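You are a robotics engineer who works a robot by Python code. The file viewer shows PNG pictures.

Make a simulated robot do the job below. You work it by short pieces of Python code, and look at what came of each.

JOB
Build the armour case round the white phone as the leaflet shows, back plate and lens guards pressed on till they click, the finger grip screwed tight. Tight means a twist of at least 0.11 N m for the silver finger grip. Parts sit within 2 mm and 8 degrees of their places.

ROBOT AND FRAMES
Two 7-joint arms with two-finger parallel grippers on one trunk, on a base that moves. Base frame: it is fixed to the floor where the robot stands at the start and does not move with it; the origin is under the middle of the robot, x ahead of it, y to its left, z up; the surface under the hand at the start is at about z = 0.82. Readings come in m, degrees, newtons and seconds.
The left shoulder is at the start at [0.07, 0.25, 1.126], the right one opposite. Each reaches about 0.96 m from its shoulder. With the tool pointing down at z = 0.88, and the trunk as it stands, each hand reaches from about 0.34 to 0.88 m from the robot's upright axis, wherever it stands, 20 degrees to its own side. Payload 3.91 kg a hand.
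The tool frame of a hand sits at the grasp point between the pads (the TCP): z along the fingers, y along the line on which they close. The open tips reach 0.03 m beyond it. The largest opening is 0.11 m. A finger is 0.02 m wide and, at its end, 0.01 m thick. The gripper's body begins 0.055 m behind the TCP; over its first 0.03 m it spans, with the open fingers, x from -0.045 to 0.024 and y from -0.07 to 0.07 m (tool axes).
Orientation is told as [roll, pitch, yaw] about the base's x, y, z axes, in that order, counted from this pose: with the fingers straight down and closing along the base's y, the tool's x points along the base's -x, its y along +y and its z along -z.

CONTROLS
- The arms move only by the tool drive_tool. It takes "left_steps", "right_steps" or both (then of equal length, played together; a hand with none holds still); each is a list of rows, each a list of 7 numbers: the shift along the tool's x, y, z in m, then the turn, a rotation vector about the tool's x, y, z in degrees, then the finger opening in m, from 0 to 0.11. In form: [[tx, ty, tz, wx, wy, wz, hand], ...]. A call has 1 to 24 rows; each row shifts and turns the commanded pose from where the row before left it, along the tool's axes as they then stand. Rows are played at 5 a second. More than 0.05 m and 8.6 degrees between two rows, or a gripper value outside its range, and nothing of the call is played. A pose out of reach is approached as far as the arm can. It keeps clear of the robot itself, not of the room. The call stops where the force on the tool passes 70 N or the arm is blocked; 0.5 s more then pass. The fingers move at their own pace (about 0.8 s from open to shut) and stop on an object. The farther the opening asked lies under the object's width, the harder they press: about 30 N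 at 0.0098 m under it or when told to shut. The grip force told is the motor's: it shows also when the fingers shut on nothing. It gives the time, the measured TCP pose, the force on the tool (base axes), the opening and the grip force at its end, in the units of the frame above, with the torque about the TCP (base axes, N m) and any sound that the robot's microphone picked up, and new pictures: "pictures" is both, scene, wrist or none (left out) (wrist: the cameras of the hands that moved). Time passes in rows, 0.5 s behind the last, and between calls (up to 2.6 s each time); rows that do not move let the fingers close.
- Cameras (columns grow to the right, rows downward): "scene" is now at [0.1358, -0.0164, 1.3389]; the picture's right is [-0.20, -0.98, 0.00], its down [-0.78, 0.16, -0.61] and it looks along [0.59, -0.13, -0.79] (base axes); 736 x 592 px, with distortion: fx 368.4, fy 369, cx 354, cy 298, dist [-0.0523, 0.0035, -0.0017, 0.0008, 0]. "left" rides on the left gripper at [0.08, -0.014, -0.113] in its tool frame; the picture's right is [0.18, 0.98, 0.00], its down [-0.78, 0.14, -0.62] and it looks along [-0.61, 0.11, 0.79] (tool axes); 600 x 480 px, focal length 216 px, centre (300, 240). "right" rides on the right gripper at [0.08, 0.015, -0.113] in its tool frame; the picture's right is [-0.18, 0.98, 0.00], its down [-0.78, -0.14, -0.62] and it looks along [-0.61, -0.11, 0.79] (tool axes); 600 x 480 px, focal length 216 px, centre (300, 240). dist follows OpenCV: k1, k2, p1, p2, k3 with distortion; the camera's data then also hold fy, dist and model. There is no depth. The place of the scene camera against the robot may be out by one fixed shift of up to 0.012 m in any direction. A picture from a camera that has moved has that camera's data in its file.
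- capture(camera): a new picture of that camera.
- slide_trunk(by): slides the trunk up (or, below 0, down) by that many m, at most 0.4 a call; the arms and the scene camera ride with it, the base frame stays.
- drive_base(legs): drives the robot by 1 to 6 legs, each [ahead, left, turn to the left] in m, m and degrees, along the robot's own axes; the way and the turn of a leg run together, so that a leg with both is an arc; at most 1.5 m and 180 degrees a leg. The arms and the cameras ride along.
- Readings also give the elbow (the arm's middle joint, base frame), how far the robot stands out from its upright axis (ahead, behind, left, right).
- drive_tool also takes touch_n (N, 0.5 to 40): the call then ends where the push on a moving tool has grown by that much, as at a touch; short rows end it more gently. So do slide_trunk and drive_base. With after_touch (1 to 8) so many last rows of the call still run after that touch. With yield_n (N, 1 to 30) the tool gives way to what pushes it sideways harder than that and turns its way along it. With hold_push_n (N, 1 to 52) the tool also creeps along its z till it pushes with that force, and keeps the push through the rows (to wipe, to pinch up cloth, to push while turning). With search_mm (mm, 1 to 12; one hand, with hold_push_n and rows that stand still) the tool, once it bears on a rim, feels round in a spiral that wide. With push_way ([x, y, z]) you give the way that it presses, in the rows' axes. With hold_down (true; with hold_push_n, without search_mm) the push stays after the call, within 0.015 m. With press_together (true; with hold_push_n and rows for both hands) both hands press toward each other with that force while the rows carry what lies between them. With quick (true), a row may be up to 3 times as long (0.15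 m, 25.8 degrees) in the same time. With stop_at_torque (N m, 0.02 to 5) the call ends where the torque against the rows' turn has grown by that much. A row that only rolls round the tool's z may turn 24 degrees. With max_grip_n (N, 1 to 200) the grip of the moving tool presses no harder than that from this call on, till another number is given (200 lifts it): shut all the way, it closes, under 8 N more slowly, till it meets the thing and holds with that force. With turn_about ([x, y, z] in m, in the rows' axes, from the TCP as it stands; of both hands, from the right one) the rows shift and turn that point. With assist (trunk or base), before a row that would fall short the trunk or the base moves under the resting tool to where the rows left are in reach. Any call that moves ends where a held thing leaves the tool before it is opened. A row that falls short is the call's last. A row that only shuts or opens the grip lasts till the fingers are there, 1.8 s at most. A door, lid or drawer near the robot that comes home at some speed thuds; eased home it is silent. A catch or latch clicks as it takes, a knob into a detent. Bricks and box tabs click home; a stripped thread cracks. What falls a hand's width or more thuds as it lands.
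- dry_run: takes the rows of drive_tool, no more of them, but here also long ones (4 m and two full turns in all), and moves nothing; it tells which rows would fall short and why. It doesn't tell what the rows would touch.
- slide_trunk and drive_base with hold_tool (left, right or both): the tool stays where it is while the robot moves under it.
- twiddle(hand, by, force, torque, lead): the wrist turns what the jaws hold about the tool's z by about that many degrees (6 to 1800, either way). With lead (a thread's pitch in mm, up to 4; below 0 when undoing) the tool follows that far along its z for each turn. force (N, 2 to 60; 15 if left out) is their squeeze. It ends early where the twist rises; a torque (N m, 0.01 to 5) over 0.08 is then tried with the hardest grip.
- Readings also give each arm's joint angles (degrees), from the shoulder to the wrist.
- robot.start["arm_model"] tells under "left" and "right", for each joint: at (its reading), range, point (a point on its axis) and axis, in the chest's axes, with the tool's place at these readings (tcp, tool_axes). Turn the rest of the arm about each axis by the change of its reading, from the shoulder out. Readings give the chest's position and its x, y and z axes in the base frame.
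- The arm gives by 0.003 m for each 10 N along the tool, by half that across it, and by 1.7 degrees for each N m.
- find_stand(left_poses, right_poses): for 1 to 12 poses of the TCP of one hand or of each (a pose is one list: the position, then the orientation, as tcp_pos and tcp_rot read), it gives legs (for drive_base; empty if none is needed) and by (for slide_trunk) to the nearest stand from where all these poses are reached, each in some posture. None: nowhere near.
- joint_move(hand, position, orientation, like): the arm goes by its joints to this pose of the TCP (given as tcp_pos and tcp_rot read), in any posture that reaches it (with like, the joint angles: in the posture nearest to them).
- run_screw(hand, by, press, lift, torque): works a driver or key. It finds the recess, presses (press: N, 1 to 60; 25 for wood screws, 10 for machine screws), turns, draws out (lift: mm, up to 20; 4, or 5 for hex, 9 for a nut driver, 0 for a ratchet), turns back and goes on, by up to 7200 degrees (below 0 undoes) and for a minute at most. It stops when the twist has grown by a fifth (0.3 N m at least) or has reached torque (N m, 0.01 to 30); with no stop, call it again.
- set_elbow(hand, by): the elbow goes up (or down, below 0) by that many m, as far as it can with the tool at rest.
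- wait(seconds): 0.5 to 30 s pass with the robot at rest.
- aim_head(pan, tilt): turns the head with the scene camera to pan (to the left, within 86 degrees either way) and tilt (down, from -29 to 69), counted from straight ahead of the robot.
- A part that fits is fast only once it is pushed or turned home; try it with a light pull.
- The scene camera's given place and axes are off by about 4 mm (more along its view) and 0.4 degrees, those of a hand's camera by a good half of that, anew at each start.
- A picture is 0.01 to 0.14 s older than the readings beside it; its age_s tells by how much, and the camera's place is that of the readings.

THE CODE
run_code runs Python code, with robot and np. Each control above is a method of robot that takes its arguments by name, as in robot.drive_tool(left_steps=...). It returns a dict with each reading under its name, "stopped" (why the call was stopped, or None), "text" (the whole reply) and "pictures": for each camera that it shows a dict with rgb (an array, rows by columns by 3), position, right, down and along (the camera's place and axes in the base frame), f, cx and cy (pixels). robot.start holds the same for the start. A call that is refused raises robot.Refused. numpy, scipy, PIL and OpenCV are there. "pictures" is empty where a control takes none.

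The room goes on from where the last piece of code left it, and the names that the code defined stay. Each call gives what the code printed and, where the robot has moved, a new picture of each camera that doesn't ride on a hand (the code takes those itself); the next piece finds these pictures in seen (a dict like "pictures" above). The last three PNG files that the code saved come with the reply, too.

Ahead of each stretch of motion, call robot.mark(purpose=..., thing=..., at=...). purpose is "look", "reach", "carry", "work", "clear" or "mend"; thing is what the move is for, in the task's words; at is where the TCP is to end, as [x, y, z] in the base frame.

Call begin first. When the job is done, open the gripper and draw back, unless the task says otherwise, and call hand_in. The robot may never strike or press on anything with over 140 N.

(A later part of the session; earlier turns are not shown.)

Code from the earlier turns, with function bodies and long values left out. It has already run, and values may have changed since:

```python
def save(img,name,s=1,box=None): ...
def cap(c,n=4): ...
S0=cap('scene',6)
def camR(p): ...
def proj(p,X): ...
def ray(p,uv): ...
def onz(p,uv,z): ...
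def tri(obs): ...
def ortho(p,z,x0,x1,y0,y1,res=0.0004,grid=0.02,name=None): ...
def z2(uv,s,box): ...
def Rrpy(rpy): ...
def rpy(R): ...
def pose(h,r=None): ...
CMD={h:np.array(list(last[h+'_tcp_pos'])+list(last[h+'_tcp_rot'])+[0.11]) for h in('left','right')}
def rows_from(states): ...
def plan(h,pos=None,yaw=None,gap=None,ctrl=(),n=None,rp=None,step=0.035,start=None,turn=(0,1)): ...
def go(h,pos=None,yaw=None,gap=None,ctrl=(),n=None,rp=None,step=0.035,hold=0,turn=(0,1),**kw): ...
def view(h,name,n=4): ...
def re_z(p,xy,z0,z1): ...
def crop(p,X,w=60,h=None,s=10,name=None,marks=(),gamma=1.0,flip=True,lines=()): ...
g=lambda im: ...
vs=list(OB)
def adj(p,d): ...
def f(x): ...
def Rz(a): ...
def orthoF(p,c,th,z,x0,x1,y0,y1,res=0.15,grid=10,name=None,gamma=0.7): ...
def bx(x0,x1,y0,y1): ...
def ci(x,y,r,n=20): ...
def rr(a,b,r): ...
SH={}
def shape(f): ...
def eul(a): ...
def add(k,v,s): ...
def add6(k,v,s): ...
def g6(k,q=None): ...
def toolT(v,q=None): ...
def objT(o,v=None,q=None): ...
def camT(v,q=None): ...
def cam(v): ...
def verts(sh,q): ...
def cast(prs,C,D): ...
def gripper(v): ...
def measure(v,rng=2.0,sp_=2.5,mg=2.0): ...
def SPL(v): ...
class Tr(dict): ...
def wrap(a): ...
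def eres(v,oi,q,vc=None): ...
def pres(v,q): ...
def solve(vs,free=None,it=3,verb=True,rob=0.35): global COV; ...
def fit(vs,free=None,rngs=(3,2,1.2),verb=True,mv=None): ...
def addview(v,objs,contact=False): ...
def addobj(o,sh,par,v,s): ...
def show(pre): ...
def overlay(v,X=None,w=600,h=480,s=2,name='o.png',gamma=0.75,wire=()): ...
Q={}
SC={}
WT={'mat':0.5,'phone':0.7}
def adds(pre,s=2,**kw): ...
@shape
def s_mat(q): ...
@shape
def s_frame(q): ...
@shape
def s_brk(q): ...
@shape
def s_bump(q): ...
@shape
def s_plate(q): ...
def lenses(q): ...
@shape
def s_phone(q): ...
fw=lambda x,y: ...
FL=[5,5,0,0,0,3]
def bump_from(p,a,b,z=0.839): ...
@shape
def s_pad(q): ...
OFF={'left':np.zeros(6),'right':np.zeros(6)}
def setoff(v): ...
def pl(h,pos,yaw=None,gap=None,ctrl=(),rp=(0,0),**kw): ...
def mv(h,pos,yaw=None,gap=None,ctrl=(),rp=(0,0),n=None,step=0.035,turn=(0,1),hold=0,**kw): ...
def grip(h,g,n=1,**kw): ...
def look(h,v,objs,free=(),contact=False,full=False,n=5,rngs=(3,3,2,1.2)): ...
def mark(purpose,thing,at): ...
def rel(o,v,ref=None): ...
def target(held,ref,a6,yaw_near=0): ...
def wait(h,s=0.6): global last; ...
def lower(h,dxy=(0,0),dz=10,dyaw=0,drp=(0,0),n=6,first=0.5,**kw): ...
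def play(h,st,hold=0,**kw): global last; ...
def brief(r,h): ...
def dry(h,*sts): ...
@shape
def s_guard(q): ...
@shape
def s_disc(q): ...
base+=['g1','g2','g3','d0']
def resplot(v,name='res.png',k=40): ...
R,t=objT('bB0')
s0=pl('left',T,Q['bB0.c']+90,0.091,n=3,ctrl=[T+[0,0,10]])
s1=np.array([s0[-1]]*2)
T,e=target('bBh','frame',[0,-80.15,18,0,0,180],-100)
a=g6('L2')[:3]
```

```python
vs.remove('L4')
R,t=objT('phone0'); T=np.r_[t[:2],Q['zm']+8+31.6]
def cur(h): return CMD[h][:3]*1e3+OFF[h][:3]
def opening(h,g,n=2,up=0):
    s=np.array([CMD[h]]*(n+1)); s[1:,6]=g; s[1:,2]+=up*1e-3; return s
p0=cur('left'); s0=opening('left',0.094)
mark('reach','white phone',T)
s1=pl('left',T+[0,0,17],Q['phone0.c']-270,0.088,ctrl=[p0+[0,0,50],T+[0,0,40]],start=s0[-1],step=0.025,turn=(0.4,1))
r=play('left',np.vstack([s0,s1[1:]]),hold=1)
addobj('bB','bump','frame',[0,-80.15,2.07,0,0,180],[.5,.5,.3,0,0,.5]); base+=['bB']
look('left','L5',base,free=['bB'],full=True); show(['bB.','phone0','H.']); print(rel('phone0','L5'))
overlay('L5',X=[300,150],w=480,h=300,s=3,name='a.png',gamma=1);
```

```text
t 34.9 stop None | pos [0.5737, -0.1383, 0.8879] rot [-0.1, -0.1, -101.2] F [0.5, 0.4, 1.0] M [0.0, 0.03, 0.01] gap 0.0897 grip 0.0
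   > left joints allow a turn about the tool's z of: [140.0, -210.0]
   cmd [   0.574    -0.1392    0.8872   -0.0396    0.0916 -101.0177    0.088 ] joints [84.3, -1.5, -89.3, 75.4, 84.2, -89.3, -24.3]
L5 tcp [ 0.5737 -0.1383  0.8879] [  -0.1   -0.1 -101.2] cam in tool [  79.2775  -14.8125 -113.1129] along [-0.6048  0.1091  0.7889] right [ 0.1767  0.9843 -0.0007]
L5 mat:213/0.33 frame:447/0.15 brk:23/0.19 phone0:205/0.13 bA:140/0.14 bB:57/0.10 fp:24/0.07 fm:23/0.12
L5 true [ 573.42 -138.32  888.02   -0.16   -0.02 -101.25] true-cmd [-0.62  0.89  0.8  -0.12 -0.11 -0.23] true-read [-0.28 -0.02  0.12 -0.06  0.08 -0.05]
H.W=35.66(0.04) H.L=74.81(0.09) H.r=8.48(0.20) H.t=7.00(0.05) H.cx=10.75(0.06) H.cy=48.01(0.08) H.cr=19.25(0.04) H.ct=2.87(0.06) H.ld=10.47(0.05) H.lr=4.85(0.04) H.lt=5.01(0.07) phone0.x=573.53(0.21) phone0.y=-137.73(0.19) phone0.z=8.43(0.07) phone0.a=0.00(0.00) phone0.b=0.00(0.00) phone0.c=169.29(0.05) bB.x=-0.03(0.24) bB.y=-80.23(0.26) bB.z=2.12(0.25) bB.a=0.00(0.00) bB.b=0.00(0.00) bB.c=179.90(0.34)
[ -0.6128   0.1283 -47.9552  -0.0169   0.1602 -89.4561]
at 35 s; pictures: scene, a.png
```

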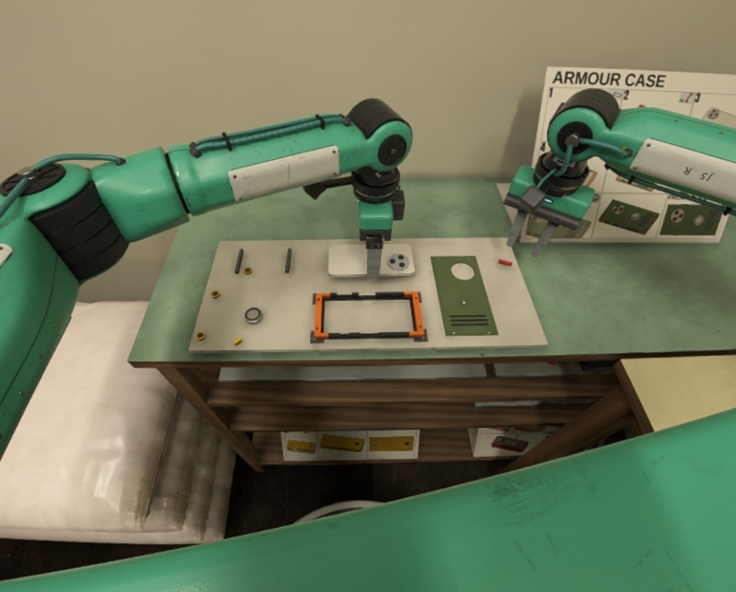

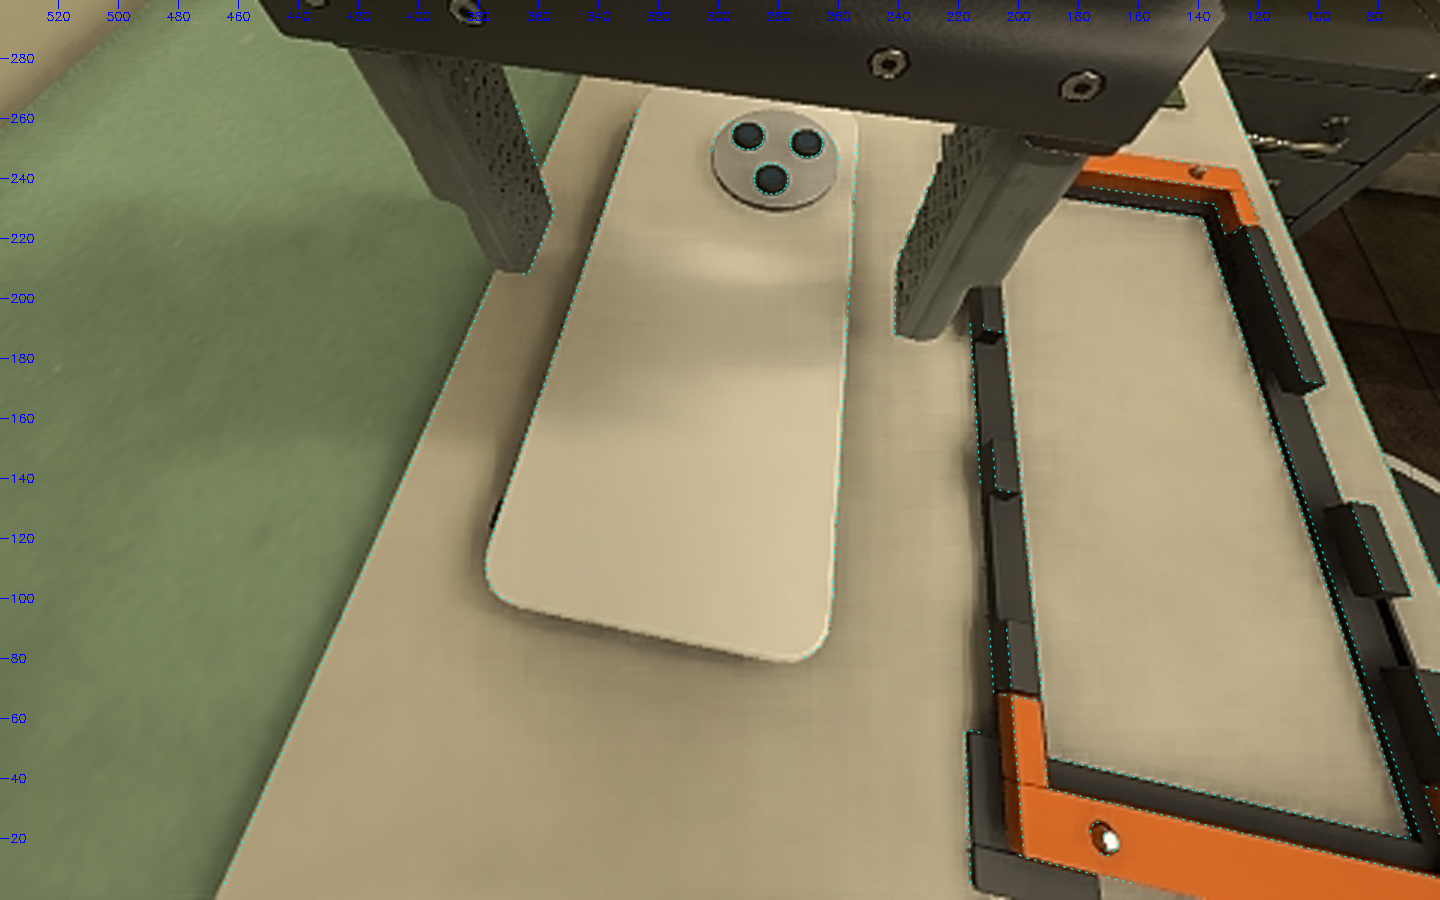

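```python
R,t=objT('phone0'); T=np.r_[t[:2],Q['zm']+8+31.6]
s0=pl('left',T,Q['phone0.c']-270,0.081,n=3,ctrl=[T+[0,0,10]]); s1=np.array([s0[-1]]*2); s1[1,6]=0
r=play('left',np.vstack([s0,s1]),max_grip_n=30)
addobj('phone1','phone','world',g6('phone0'),[1,1,0.1,0.2,0.2,1])
base.remove('phone0')
look('left','L6',base+['phone1'],free=['phone1'],full=True); print(rel('phone1','L6'),rel('phone0','L6'))
addobj('phh','phone','tool',rel('phone1','L6'),[.3,.2,.15,.7,.3,.3])
T,e=target('phh','frame',[0,0,19,0,0,0],79); print(T,e)
a=g6('L6')[:3]
st=pl('left',T,e[2],ctrl=[a+[0,0,60],T+[0,0,35]],rp=e[:2],turn=(0.08,0.95))
print(len(st),(st[:,2]*1e3).round(0)); dry('left',st)
```

```text
t 36.8 stop None | pos [0.5744, -0.1374, 0.8725] rot [0.1, 0.2, -100.5] F [0.1, -0.7, -0.6] M [-0.07, -0.04, -0.02] gap 0.0715 grip 30.3
   > left_mean force: [-0.18, -0.09, 0.14]
   > right_mean force: [0.01, -0.13, 0.27]
   > left joints allow a turn about the tool's z of: [140.0, -200.0]
   cmd [   0.5742   -0.1386    0.8704    0.1205    0.11   -100.4738    0.    ] joints [83.0, -1.4, -90.0, 75.4, 82.9, -88.3, -23.7]
L6 tcp [ 0.5744 -0.1374  0.8725] [   0.1    0.2 -100.5] cam in tool [  78.9454  -14.9719 -112.8514] along [-0.6064  0.1095  0.7876] right [ 0.1773  0.9842 -0.0003]
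L6 mat:203/0.46 frame:542/0.15 brk:23/0.20 bA:127/0.09 bB:51/0.14 phone1:157/0.08 fp:13/0.07 fm:9/0.18
L6 true [ 573.74 -137.05  871.94    0.06    0.13 -100.57] true-cmd [-0.41  1.57  1.5  -0.06  0.02 -0.09] true-read [-0.66  0.35 -0.56 -0.04 -0.07 -0.07]
[  0.3     -0.1099 -31.846    0.1519  -0.0612 -90.2686] [  0.8351  -0.0916 -31.7883   0.1331  -0.0566 -90.1467]
[ 463.3652 -106.9087  882.5385] [ 0.062   0.1516 79.1486]
25 [870. 884. 888. 893. 897. 901. 904. 906. 908. 910. 911. 911. 911. 911. 910. 909. 907. 905. 903. 900. 897. 894. 890. 887. 881.]
24 every row is in reach
at 37 s; pictures: scene
```

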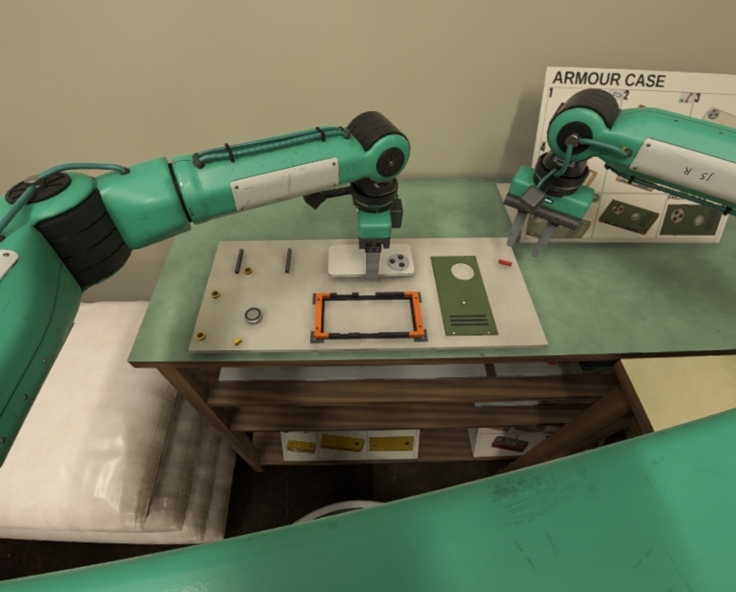

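```python
mark('carry','white phone into the frame',T-[0,0,17])
r=play('left',st); wait('left',0.5)
look('left','L7',base+['phh'],free=['phh'],full=True); show(['phh','heleft','zm'])
print(rel('phh','L7','frame'))
overlay('L7',X=[300,150],w=400,h=300,s=3.5,name='a.png',gamma=0.9);
```

```text
t 42.1 stop None | pos [0.4644, -0.1073, 0.8818] rot [0.1, 0.0, 79.3] F [-0.6, 0.6, -2.2] M [0.01, -0.01, 0.0] gap 0.0715 grip 29.7
   > left joints allow a turn about the tool's z of: [340.0, 0.0]
   cmd [ 0.4638 -0.1085  0.881   0.1255  0.1286 79.2411  0.    ] joints [76.4, 4.7, -84.1, 99.2, 77.2, -96.6, 172.3]
t 42.6 stop None | pos [0.4646, -0.1071, 0.8823] rot [0.1, 0.0, 79.2] F [-0.1, 0.5, -1.9] M [0.03, -0.01, -0.03] gap 0.0715 grip 29.9
   > left_mean force: [0.17, -0.24, -1.94]
   > right_mean force: [0.24, 0.22, 0.06]
L7 tcp [ 0.4646 -0.1071  0.8823] [ 0.1  0.  79.2] cam in tool [  80.2773  -11.2476 -113.2198] along [-0.6051  0.1099  0.7886] right [ 0.1787  0.9839 -0.    ]
L7 mat:203/0.14 frame:40/0.18 brk:77/0.13 bB:76/0.24 phh:146/0.10 fp:12/0.04 fm:1/0.15
L7 true [ 462.87 -107.24  882.56    0.03    0.07   79.27] true-cmd [-0.91  1.24  1.52 -0.1  -0.06  0.03] true-read [-1.73 -0.14  0.26 -0.07  0.07  0.07]
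heleft.x=-80.74(0.22) heleft.y=-16.16(0.20) heleft.z=112.97(0.25) heleft.a=-0.16(0.05) heleft.b=0.16(0.07) heleft.c=0.00(0.06) zm=831.61(0.23) phh.x=0.27(0.17) phh.y=-0.10(0.09) phh.z=-31.82(0.13) phh.a=0.02(0.25) phh.b=-0.00(0.27) phh.c=-90.20(0.10)
[-0.4718 -0.425  19.1291 -0.0497  0.0257  0.1989]
at 43 s; pictures: scene, a.png
```

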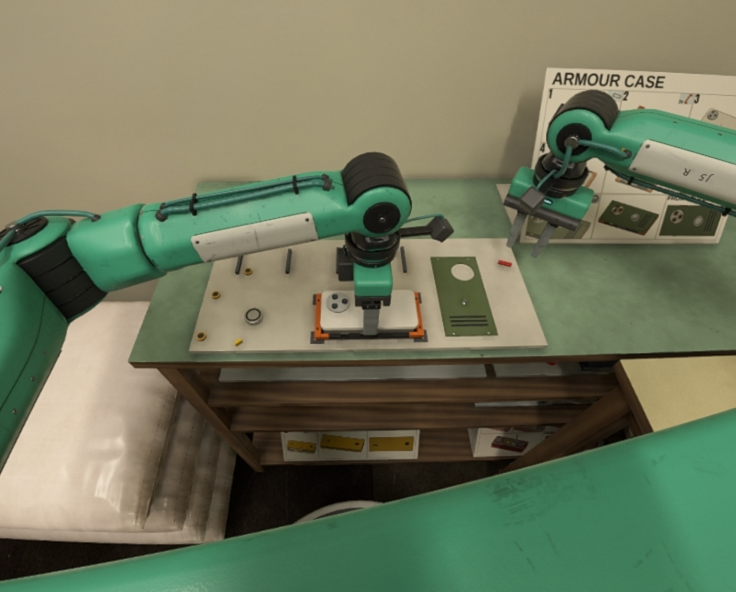

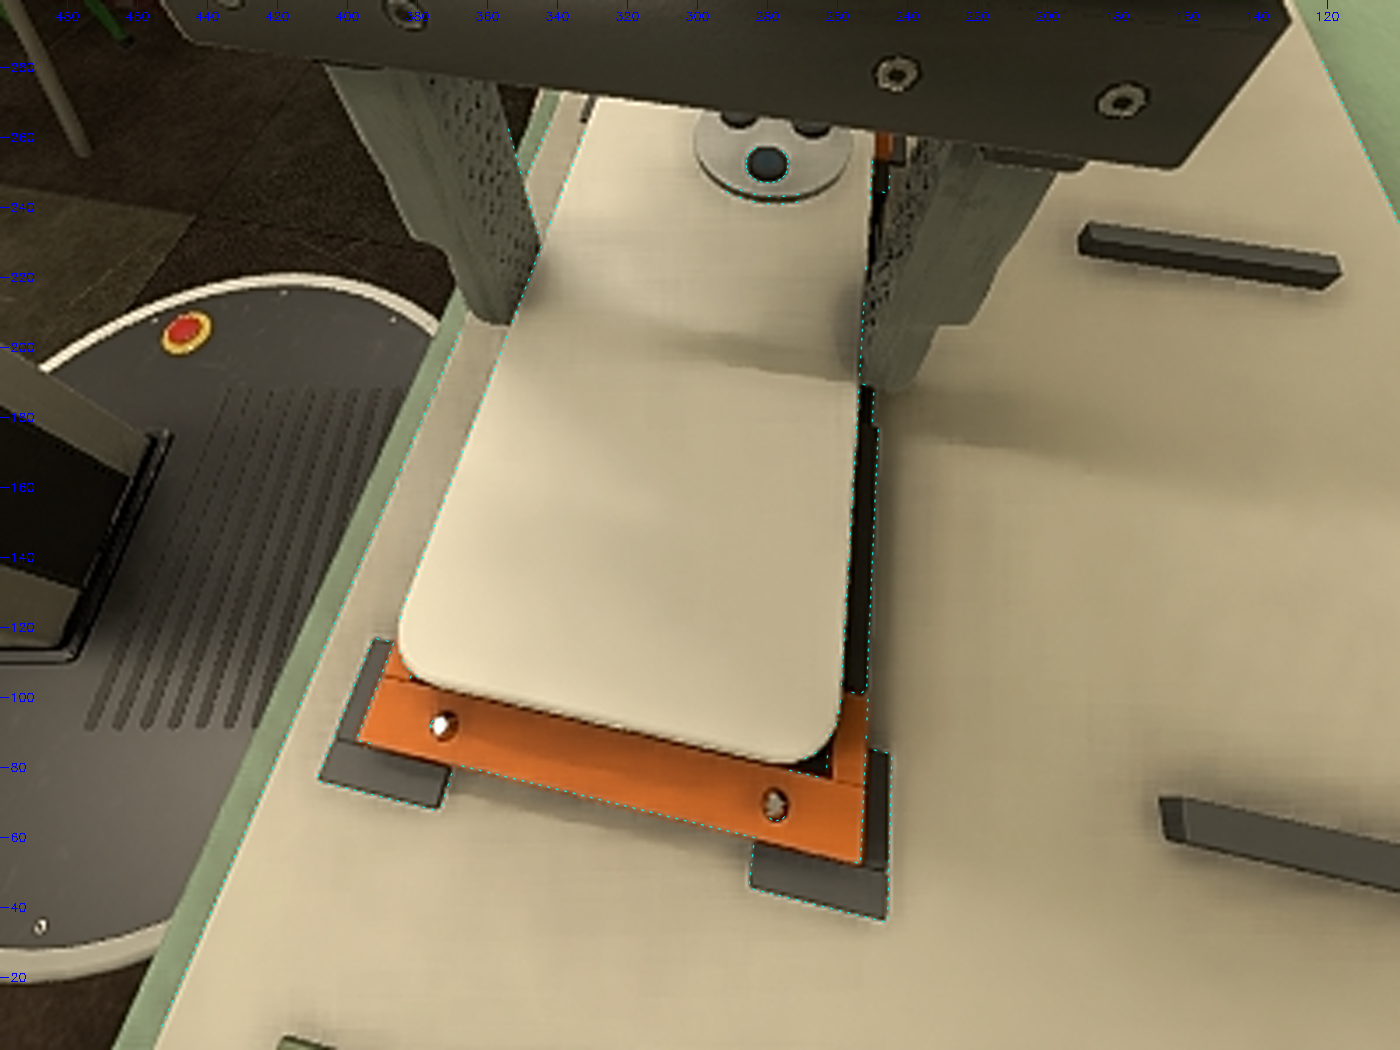

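```python
r=lower('left',(0.42,0.4),7.3,-0.2,n=3,first=2.5,hold=2)
look('left','L8',base+['phh'],free=['phh'],full=True,rngs=(3,2,1.2)); show(['bB.','bA.'])
print(rel('phh','L8','frame'))
overlay('L8',X=[310,150],w=220,h=240,s=5,name='a.png',gamma=0.8);
```

```text
t 43.6 stop None | pos [0.4643, -0.1087, 0.8735] rot [0.1, 0.0, 79.2] F [-0.3, 0.0, -1.7] M [0.0, -0.05, 0.0] gap 0.0715 grip 30.5
   > left_mean force: [0.08, 0.06, -1.74]
   > right_mean force: [-0.5, 0.02, 0.1]
   > left joints allow a turn about the tool's z of: [340.0, -10.0]
   cmd [ 0.4643 -0.1082  0.8737  0.1255  0.1286 79.0411  0.    ] joints [75.9, 4.8, -84.6, 99.0, 76.6, -96.1, 172.0]
L8 tcp [ 0.4643 -0.1087  0.8735] [ 0.1  0.  79.2] cam in tool [  79.3694  -12.8052 -113.1225] along [-0.605   0.1097  0.7886] right [ 0.1782  0.984  -0.0002]
L8 mat:196/0.08 frame:86/0.19 brk:83/0.16 bB:89/0.09 phh:141/0.11 fp:12/0.08 fm:3/0.42
L8 true [ 463.28 -107.71  874.91    0.05    0.01   79.26] true-cmd [-0.99  0.46  1.18 -0.07 -0.12  0.22] true-read [-1.02  0.99  1.41 -0.05  0.01  0.06]
bA.x=0.12(0.03) bA.y=80.27(0.06) bA.z=2.33(0.06) bA.a=0.00(0.00) bA.b=0.00(0.00) bA.c=0.06(0.04) bB.x=0.51(0.05) bB.y=-80.00(0.07) bB.z=2.48(0.09) bB.a=0.00(0.00) bB.b=0.00(0.00) bB.c=179.84(0.07)
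[-0.1137 -0.6539 11.6761 -0.007   0.093   0.194 ]
at 44 s; pictures: scene, a.png
```

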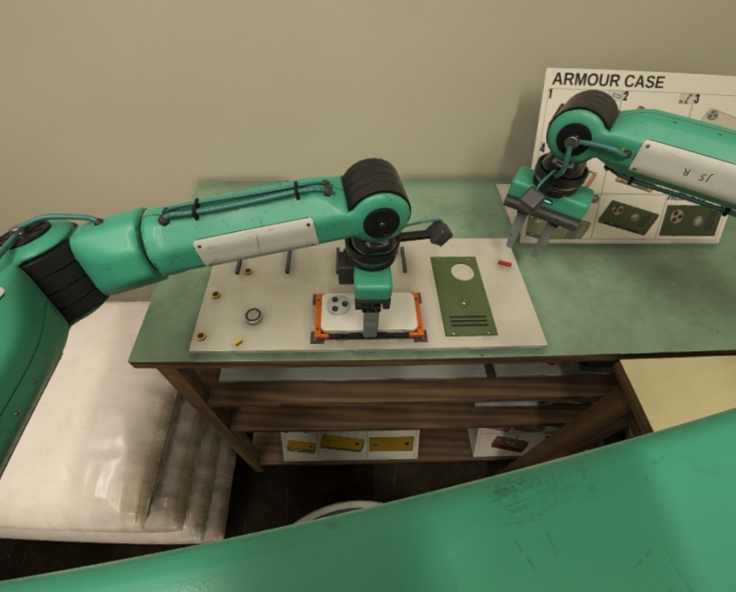

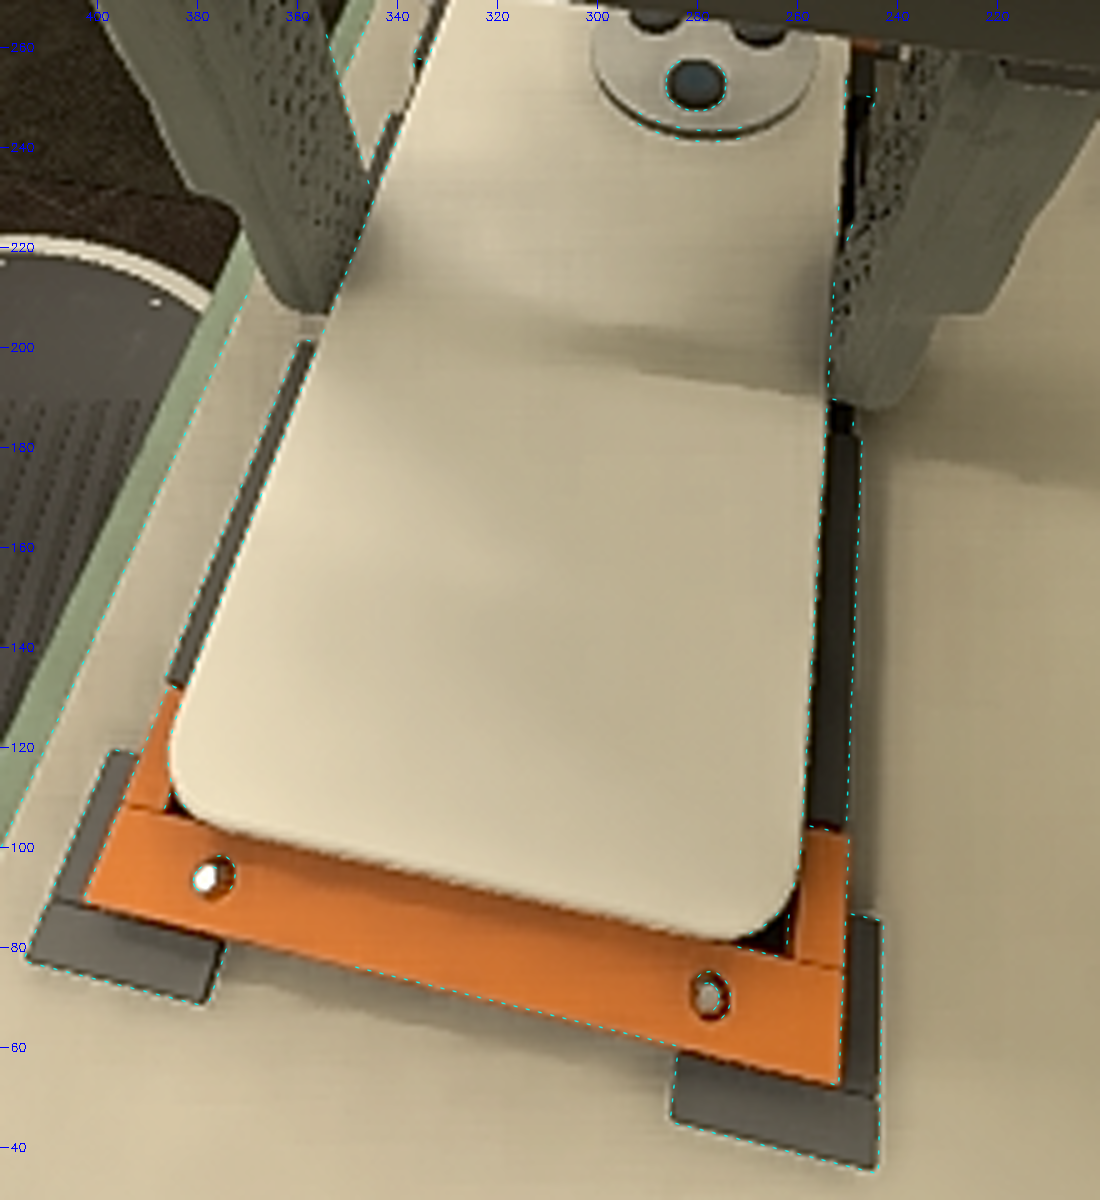

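```python
a=CMD['left'].copy(); d=Rz(Q['frame.c'])[:2,:2]@[0.28e-3,0.6e-3]
st=np.array([a]*9); st[1:,:2]+=d; st[1:,2]-=np.array([0.2,0.6,1.6,3.2,5.2,7.2,9.2,11.2])*1e-3
r=play('left',st,touch_n=6)
look('left','L9',base+['phh'],contact=True,rngs=(3,2,1.2)); print(rel('phh','L9','frame'))
crop(cam('L9'),[310,170],220,240,5,'a.png',gamma=0.7);
```

```text
t 46.1 stop stopped in row 8 (left hand): the force on the tool changed by as much as was asked; the commanded pose now lies on the row's line, as far along as the tool got | pos [0.4649, -0.1081, 0.8654] rot [0.1, 0.1, 79.2] F [-1.6, -0.6, -0.7] M [-0.04, 0.0, -0.03] gap 0.0715 grip 29.9
   > left joints allow a turn about the tool's z of: [340.0, -10.0]
   cmd [ 0.4647 -0.1076  0.8642  0.1255  0.1286 79.0411  0.    ] joints [75.1, 4.9, -85.1, 98.7, 75.7, -95.5, 171.6]
L9 tcp [ 0.4649 -0.1081  0.8654] [ 0.1  0.1 79.2] cam in tool [  79.7916  -13.7638 -113.3851] along [-0.6057  0.1078  0.7884] right [0.1769 0.9842 0.0013]
L9 mat:189/0.13 frame:108/0.16 brk:88/0.19 bB:125/0.16 phh:150/0.21 fp:12/0.08 fm:5/0.36
L9 true [ 464.03 -107.15  866.24    0.06    0.11   79.25]
[ 0.5121 -0.011   3.0043 -0.1108  0.0942  0.1784]
at 46 s; pictures: scene, a.png
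```

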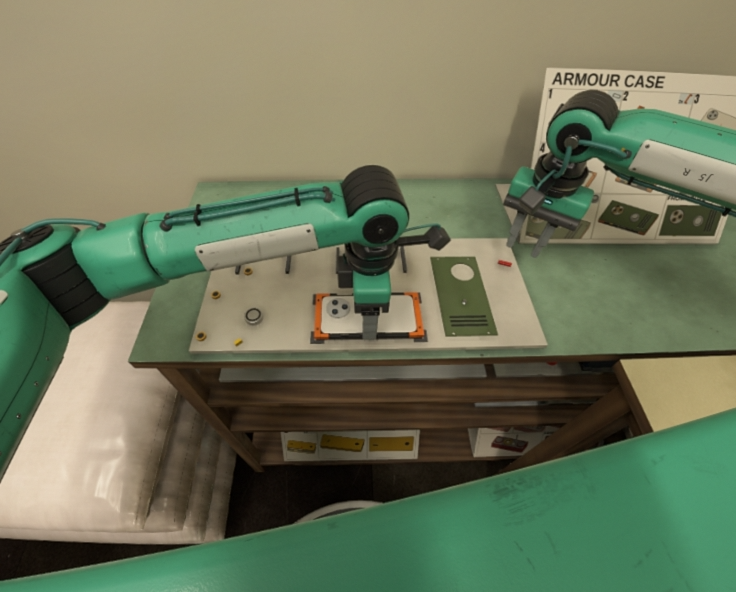

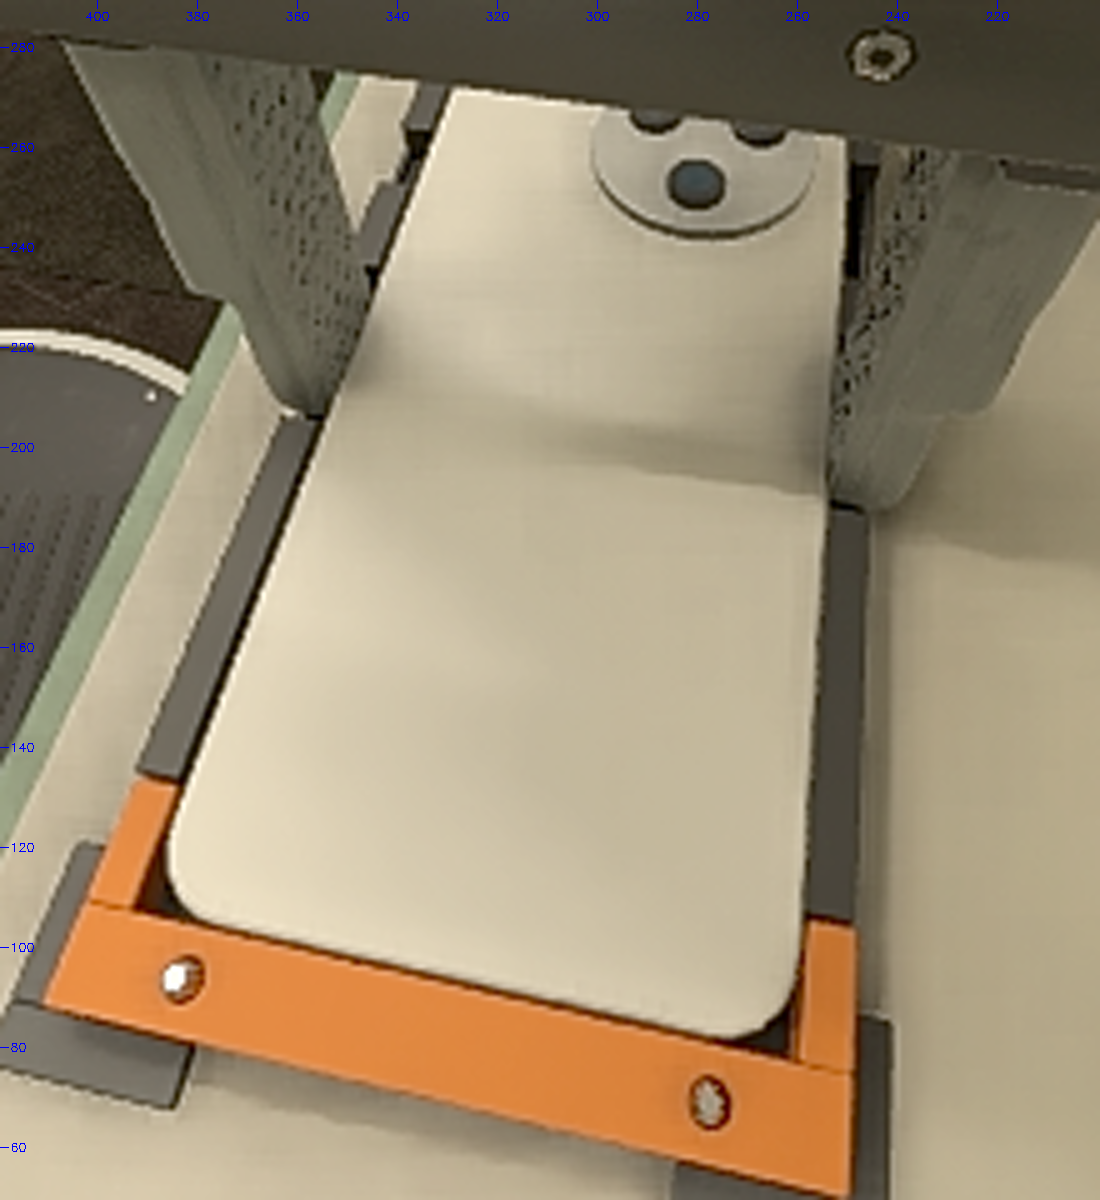

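```python
vs.remove('L9')
r=lower('left',(-0.65,0),0.7,n=2,first=0.2,hold=1)
look('left','L10',base+['phh'],contact=True,rngs=(3,2,1.2)); print(rel('phh','L10','frame')); vs.remove('L10')
Y=[0.4562,0.1,0.836]
save(np.vstack([np.hstack([crop(cam(v),Y,44,44,12,gamma=1.0) for v in row]) for row in(('L0','L1','L2'),('R0','R5','R8'))]),'a.png')
Rf,tf=objT('frame')
sy=(Rf@[-39,38,5]+tf)*1e-3; sr=(Rf@[39,38,5]+tf)*1e-3
save(np.vstack([np.hstack([crop(cam(v),X_,56,56,9,gamma=0.45) for v in row]) for row,X_ in((('L1','L5','R8'),sy),(('L1','L5','L3'),sr))]),'b.png')
save(S0['rgb'],'c.png',14,(535,140,620,195))
```

```text
t 46.7 stop None | pos [0.4631, -0.1053, 0.8666] rot [0.1, 0.1, 79.2] F [0.0, -0.5, 0.0] M [-0.04, 0.03, 0.01] gap 0.0715 grip 29.9
   > left joints allow a turn about the tool's z of: [340.0, -10.0]
   cmd [ 0.464  -0.1075  0.8635  0.1255  0.1286 79.0411  0.    ] joints [75.1, 5.0, -85.1, 98.9, 75.7, -95.5, 171.8]
L10 tcp [ 0.4631 -0.1053  0.8666] [ 0.1  0.1 79.2] cam in tool [  81.8052  -15.4738 -112.1846] along [-0.6056  0.1085  0.7884] right [0.178  0.984  0.0013]
L10 mat:189/0.17 frame:81/0.28 brk:88/0.14 bB:129/0.19 phh:151/0.18 fp:10/0.17 fm:5/0.20
L10 true [ 463.53 -106.65  866.21    0.07    0.1    79.3 ]
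[-0.0793  0.3873  2.9666 -0.0947  0.1049  0.2349]
at 47 s; pictures: scene, a.png, b.png, c.png
```

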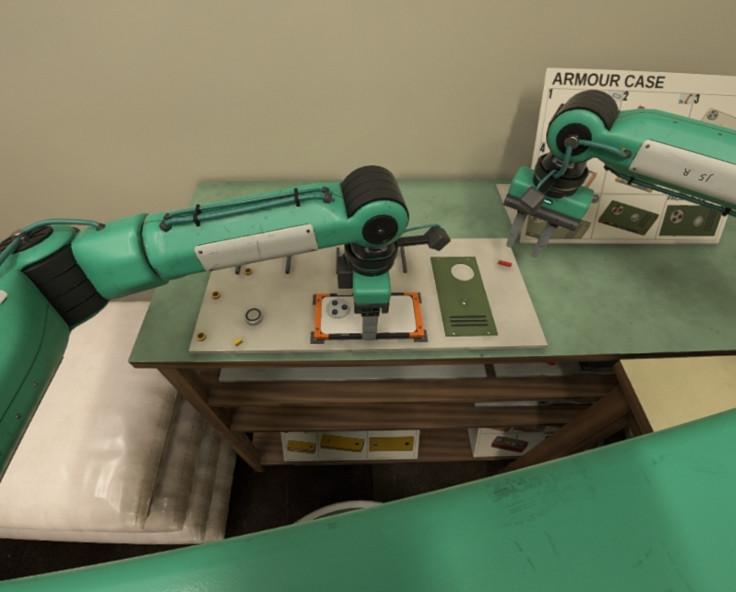

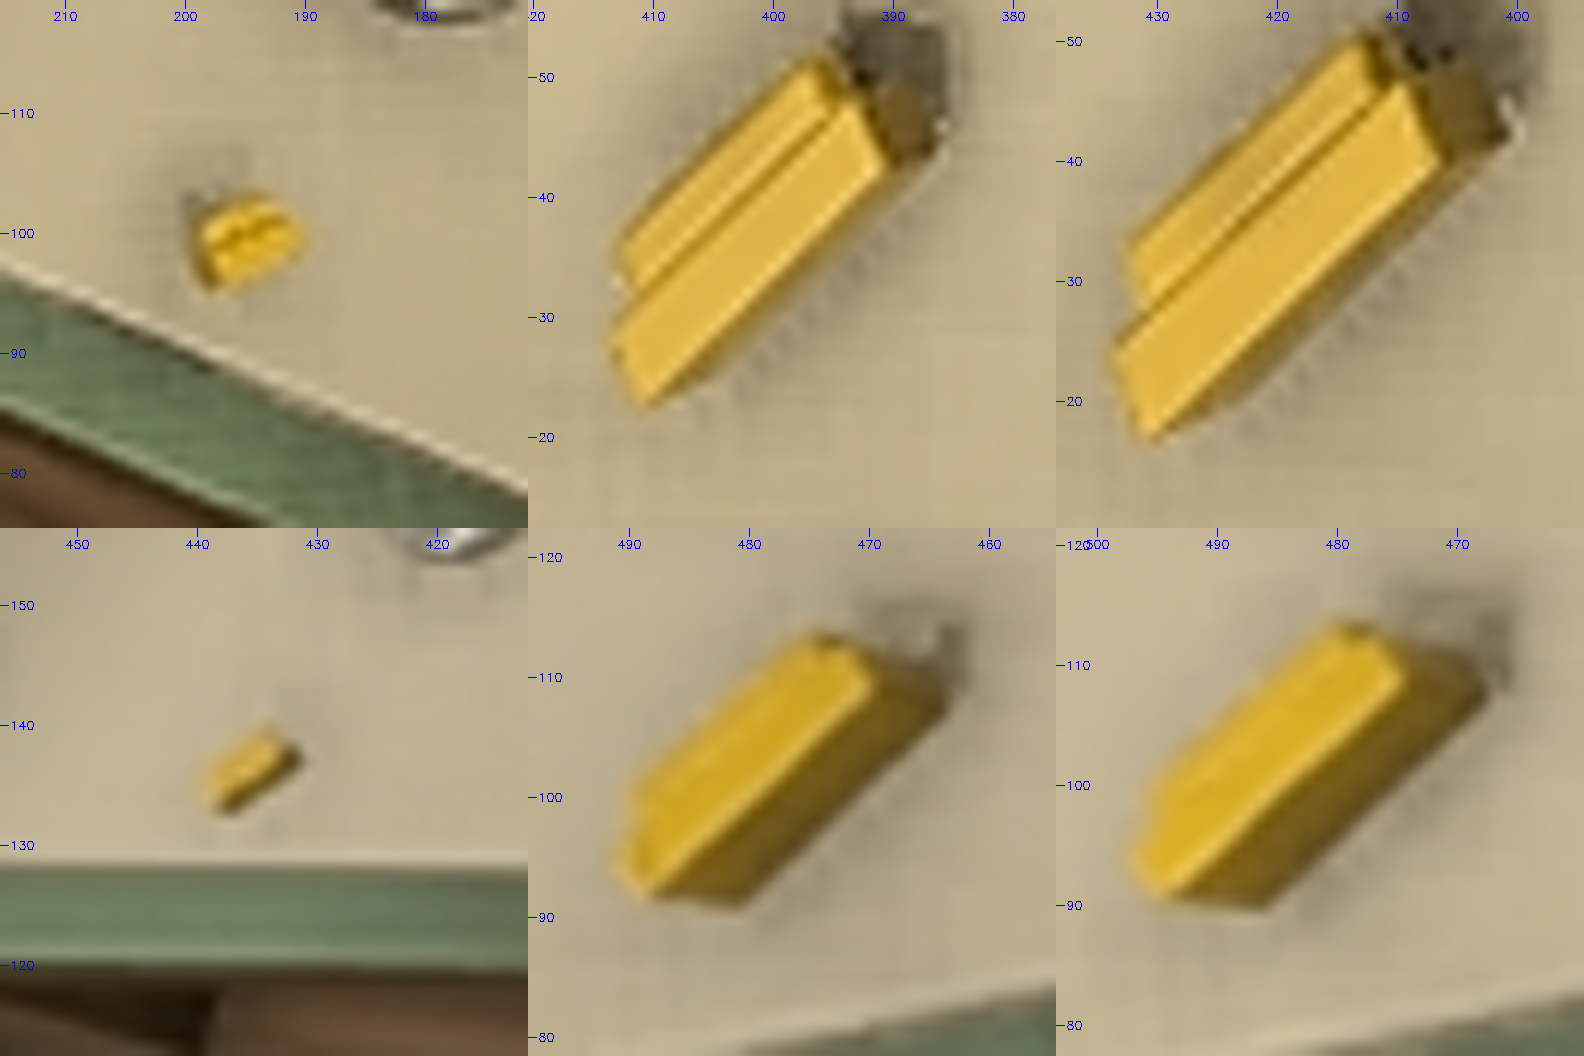

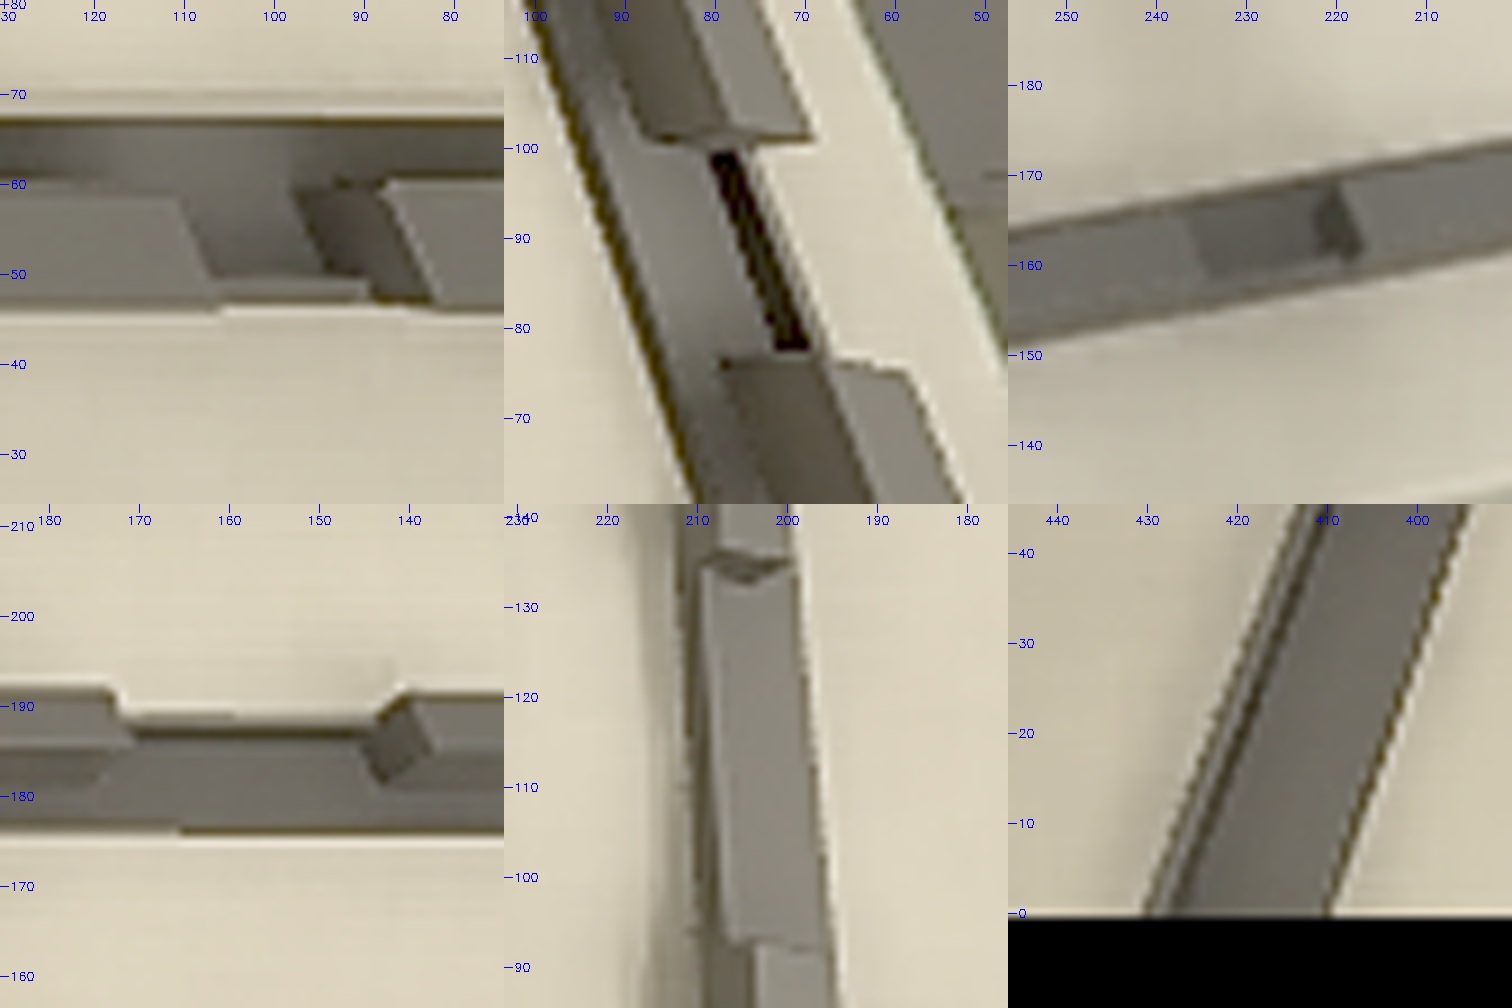

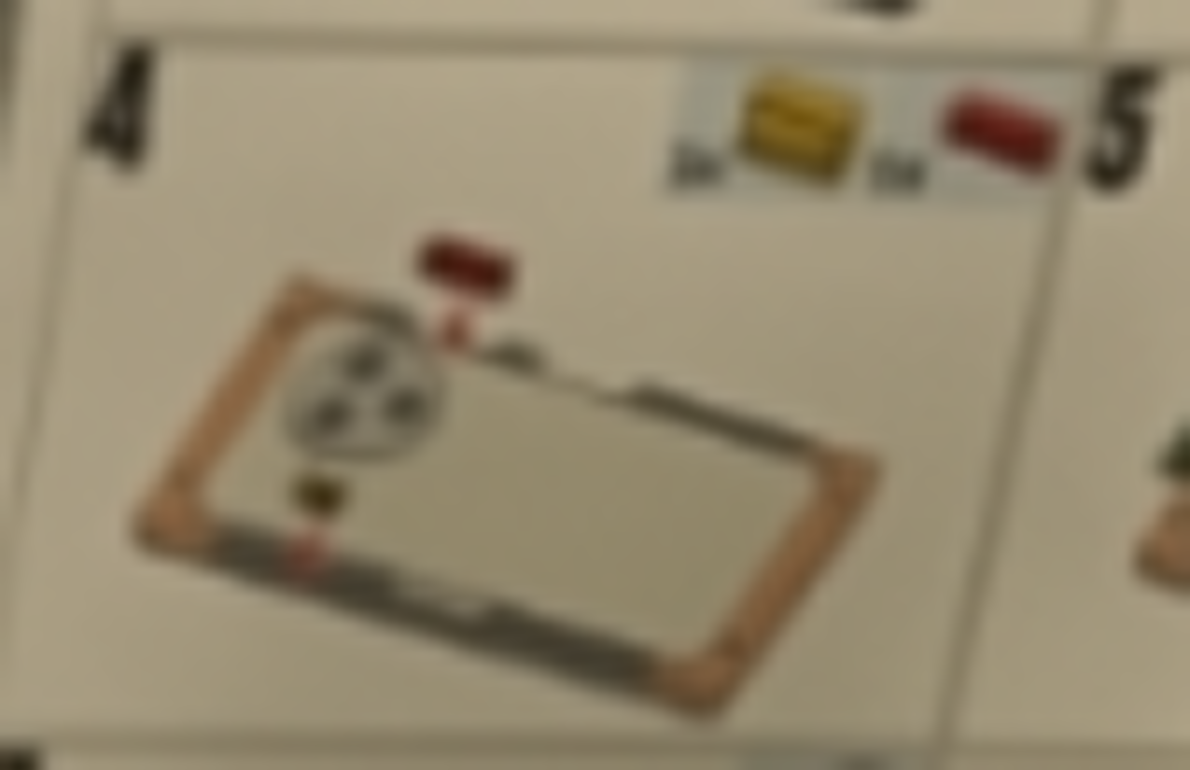

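```python
adds('F',li=(40.4,1),lh=(5,1.5))
_sf=SH['frame']
def s_frame2(q):
    o=_sf(q)[:-2]; W=q['F.W']
    return o+[(bx(q['F.li'],W,q['F.f2'],q['F.f3']),q['F.t'],q['F.lh'],'lip'),(bx(-q['F.li'],-W,q['F.n2'],q['F.n3']),q['F.t'],q['F.lh'],'lip')]
SH['frame']=s_frame2
adds('T',1,w=1.6,h=7.4,e=4.5,z0=3.5,z1=6.5,ly=5.9,lr=11.9,d=0.6)
def btn(q,l,m): return [(bx(-q['T.w'],q['T.w'],-l,l),0,q['T.h'],m),(bx(q['T.w'],q['T.e'],-l+q['T.d'],l-q['T.d']),q['T.z0'],q['T.z1'],m)]
SH['yel']=lambda q:btn(q,q['T.ly'],'yellow'); SH['red']=lambda q:btn(q,q['T.lr'],'red')
zt=(Q['zm']+7.4)*1e-3
a,b=onz(cam('L2'),(432.3,20.3),zt)*1e3,onz(cam('L2'),(407.8,43),zt)*1e3; print(a,b,np.linalg.norm(a-b))
addobj('y0','yel','world',list((a+b)[:2]/2)+[0,0,0,np.degrees(np.arctan2(*(a-b)[[1,0]]))-90],FL)
a,b=onz(cam('R11'),(303.2,182),zt)*1e3,onz(cam('R11'),(328,171.7),zt)*1e3; print(a,b,np.linalg.norm(a-b))
addobj('r0','red','world',list((a+b)[:2]/2)+[0,0,0,np.degrees(np.arctan2(*(a-b)[[1,0]]))-90],FL)
for v in vs: SC[v]=SC[v]+['y0','r0']
base+=['y0','r0']
fit(vs,rngs=(2,1.5,1.2),verb=False); show(['T.','y0','r0','F.'])
save(np.vstack([np.hstack([overlay(v,np.array(Y)*1e3,44,44,12,None,1.0,wire=['y0']) for v in ('L1','L2','R8')]),np.hstack([overlay(v,[523,-377,836],44,44,12,None,1.0,wire=['r0']) for v in ('R11','R1')]+[overlay('L5',sy*1e3,44,44,12,None,.5,wire=['frame'])])]),'a.png')
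```

```text
[453.7389 105.3165 838.8272] [459.5524  95.3345 838.8272] 11.55153209571259
[ 517.3996 -386.9668  838.8272] [ 529.472  -367.4162  838.8272] 22.97758702799874
F.W=41.95(0.03) F.L=84.90(0.05) F.w=33.02(0.02) F.l=71.01(0.04) F.t=2.13(0.03) F.wi=36.54(0.04) F.h=10.38(0.04) F.px=27.99(0.03) F.py=80.23(0.04) F.pr=1.14(0.03) F.ph=12.88(0.08) F.f1=61.31(0.62) F.f2=50.74(0.23) F.f3=25.70(0.10) F.f4=14.20(0.11) F.f5=-13.95(0.11) F.f6=-61.76(0.09) F.n1=61.87(0.25) F.n2=44.47(0.09) F.n3=31.69(0.07) F.n4=14.14(0.10) F.n5=-14.02(0.09) F.n6=-61.91(0.10) F.li=40.76(0.06) F.lh=5.11(0.08) T.w=1.63(0.06) T.h=7.49(0.09) T.e=4.26(0.08) T.z0=3.38(0.39) T.z1=6.56(0.12) T.ly=5.83(0.04) T.lr=11.78(0.18) T.d=0.95(0.09) y0.x=456.91(0.22) y0.y=100.32(0.19) y0.z=0.00(0.00) y0.a=0.00(0.00) y0.b=0.00(0.00) y0.c=31.50(0.39) r0.x=523.32(0.25) r0.y=-377.05(0.29) r0.z=0.00(0.00) r0.a=0.00(0.00) r0.b=0.00(0.00) r0.c=-211.15(0.67)
at 47 s; pictures: a.png
```

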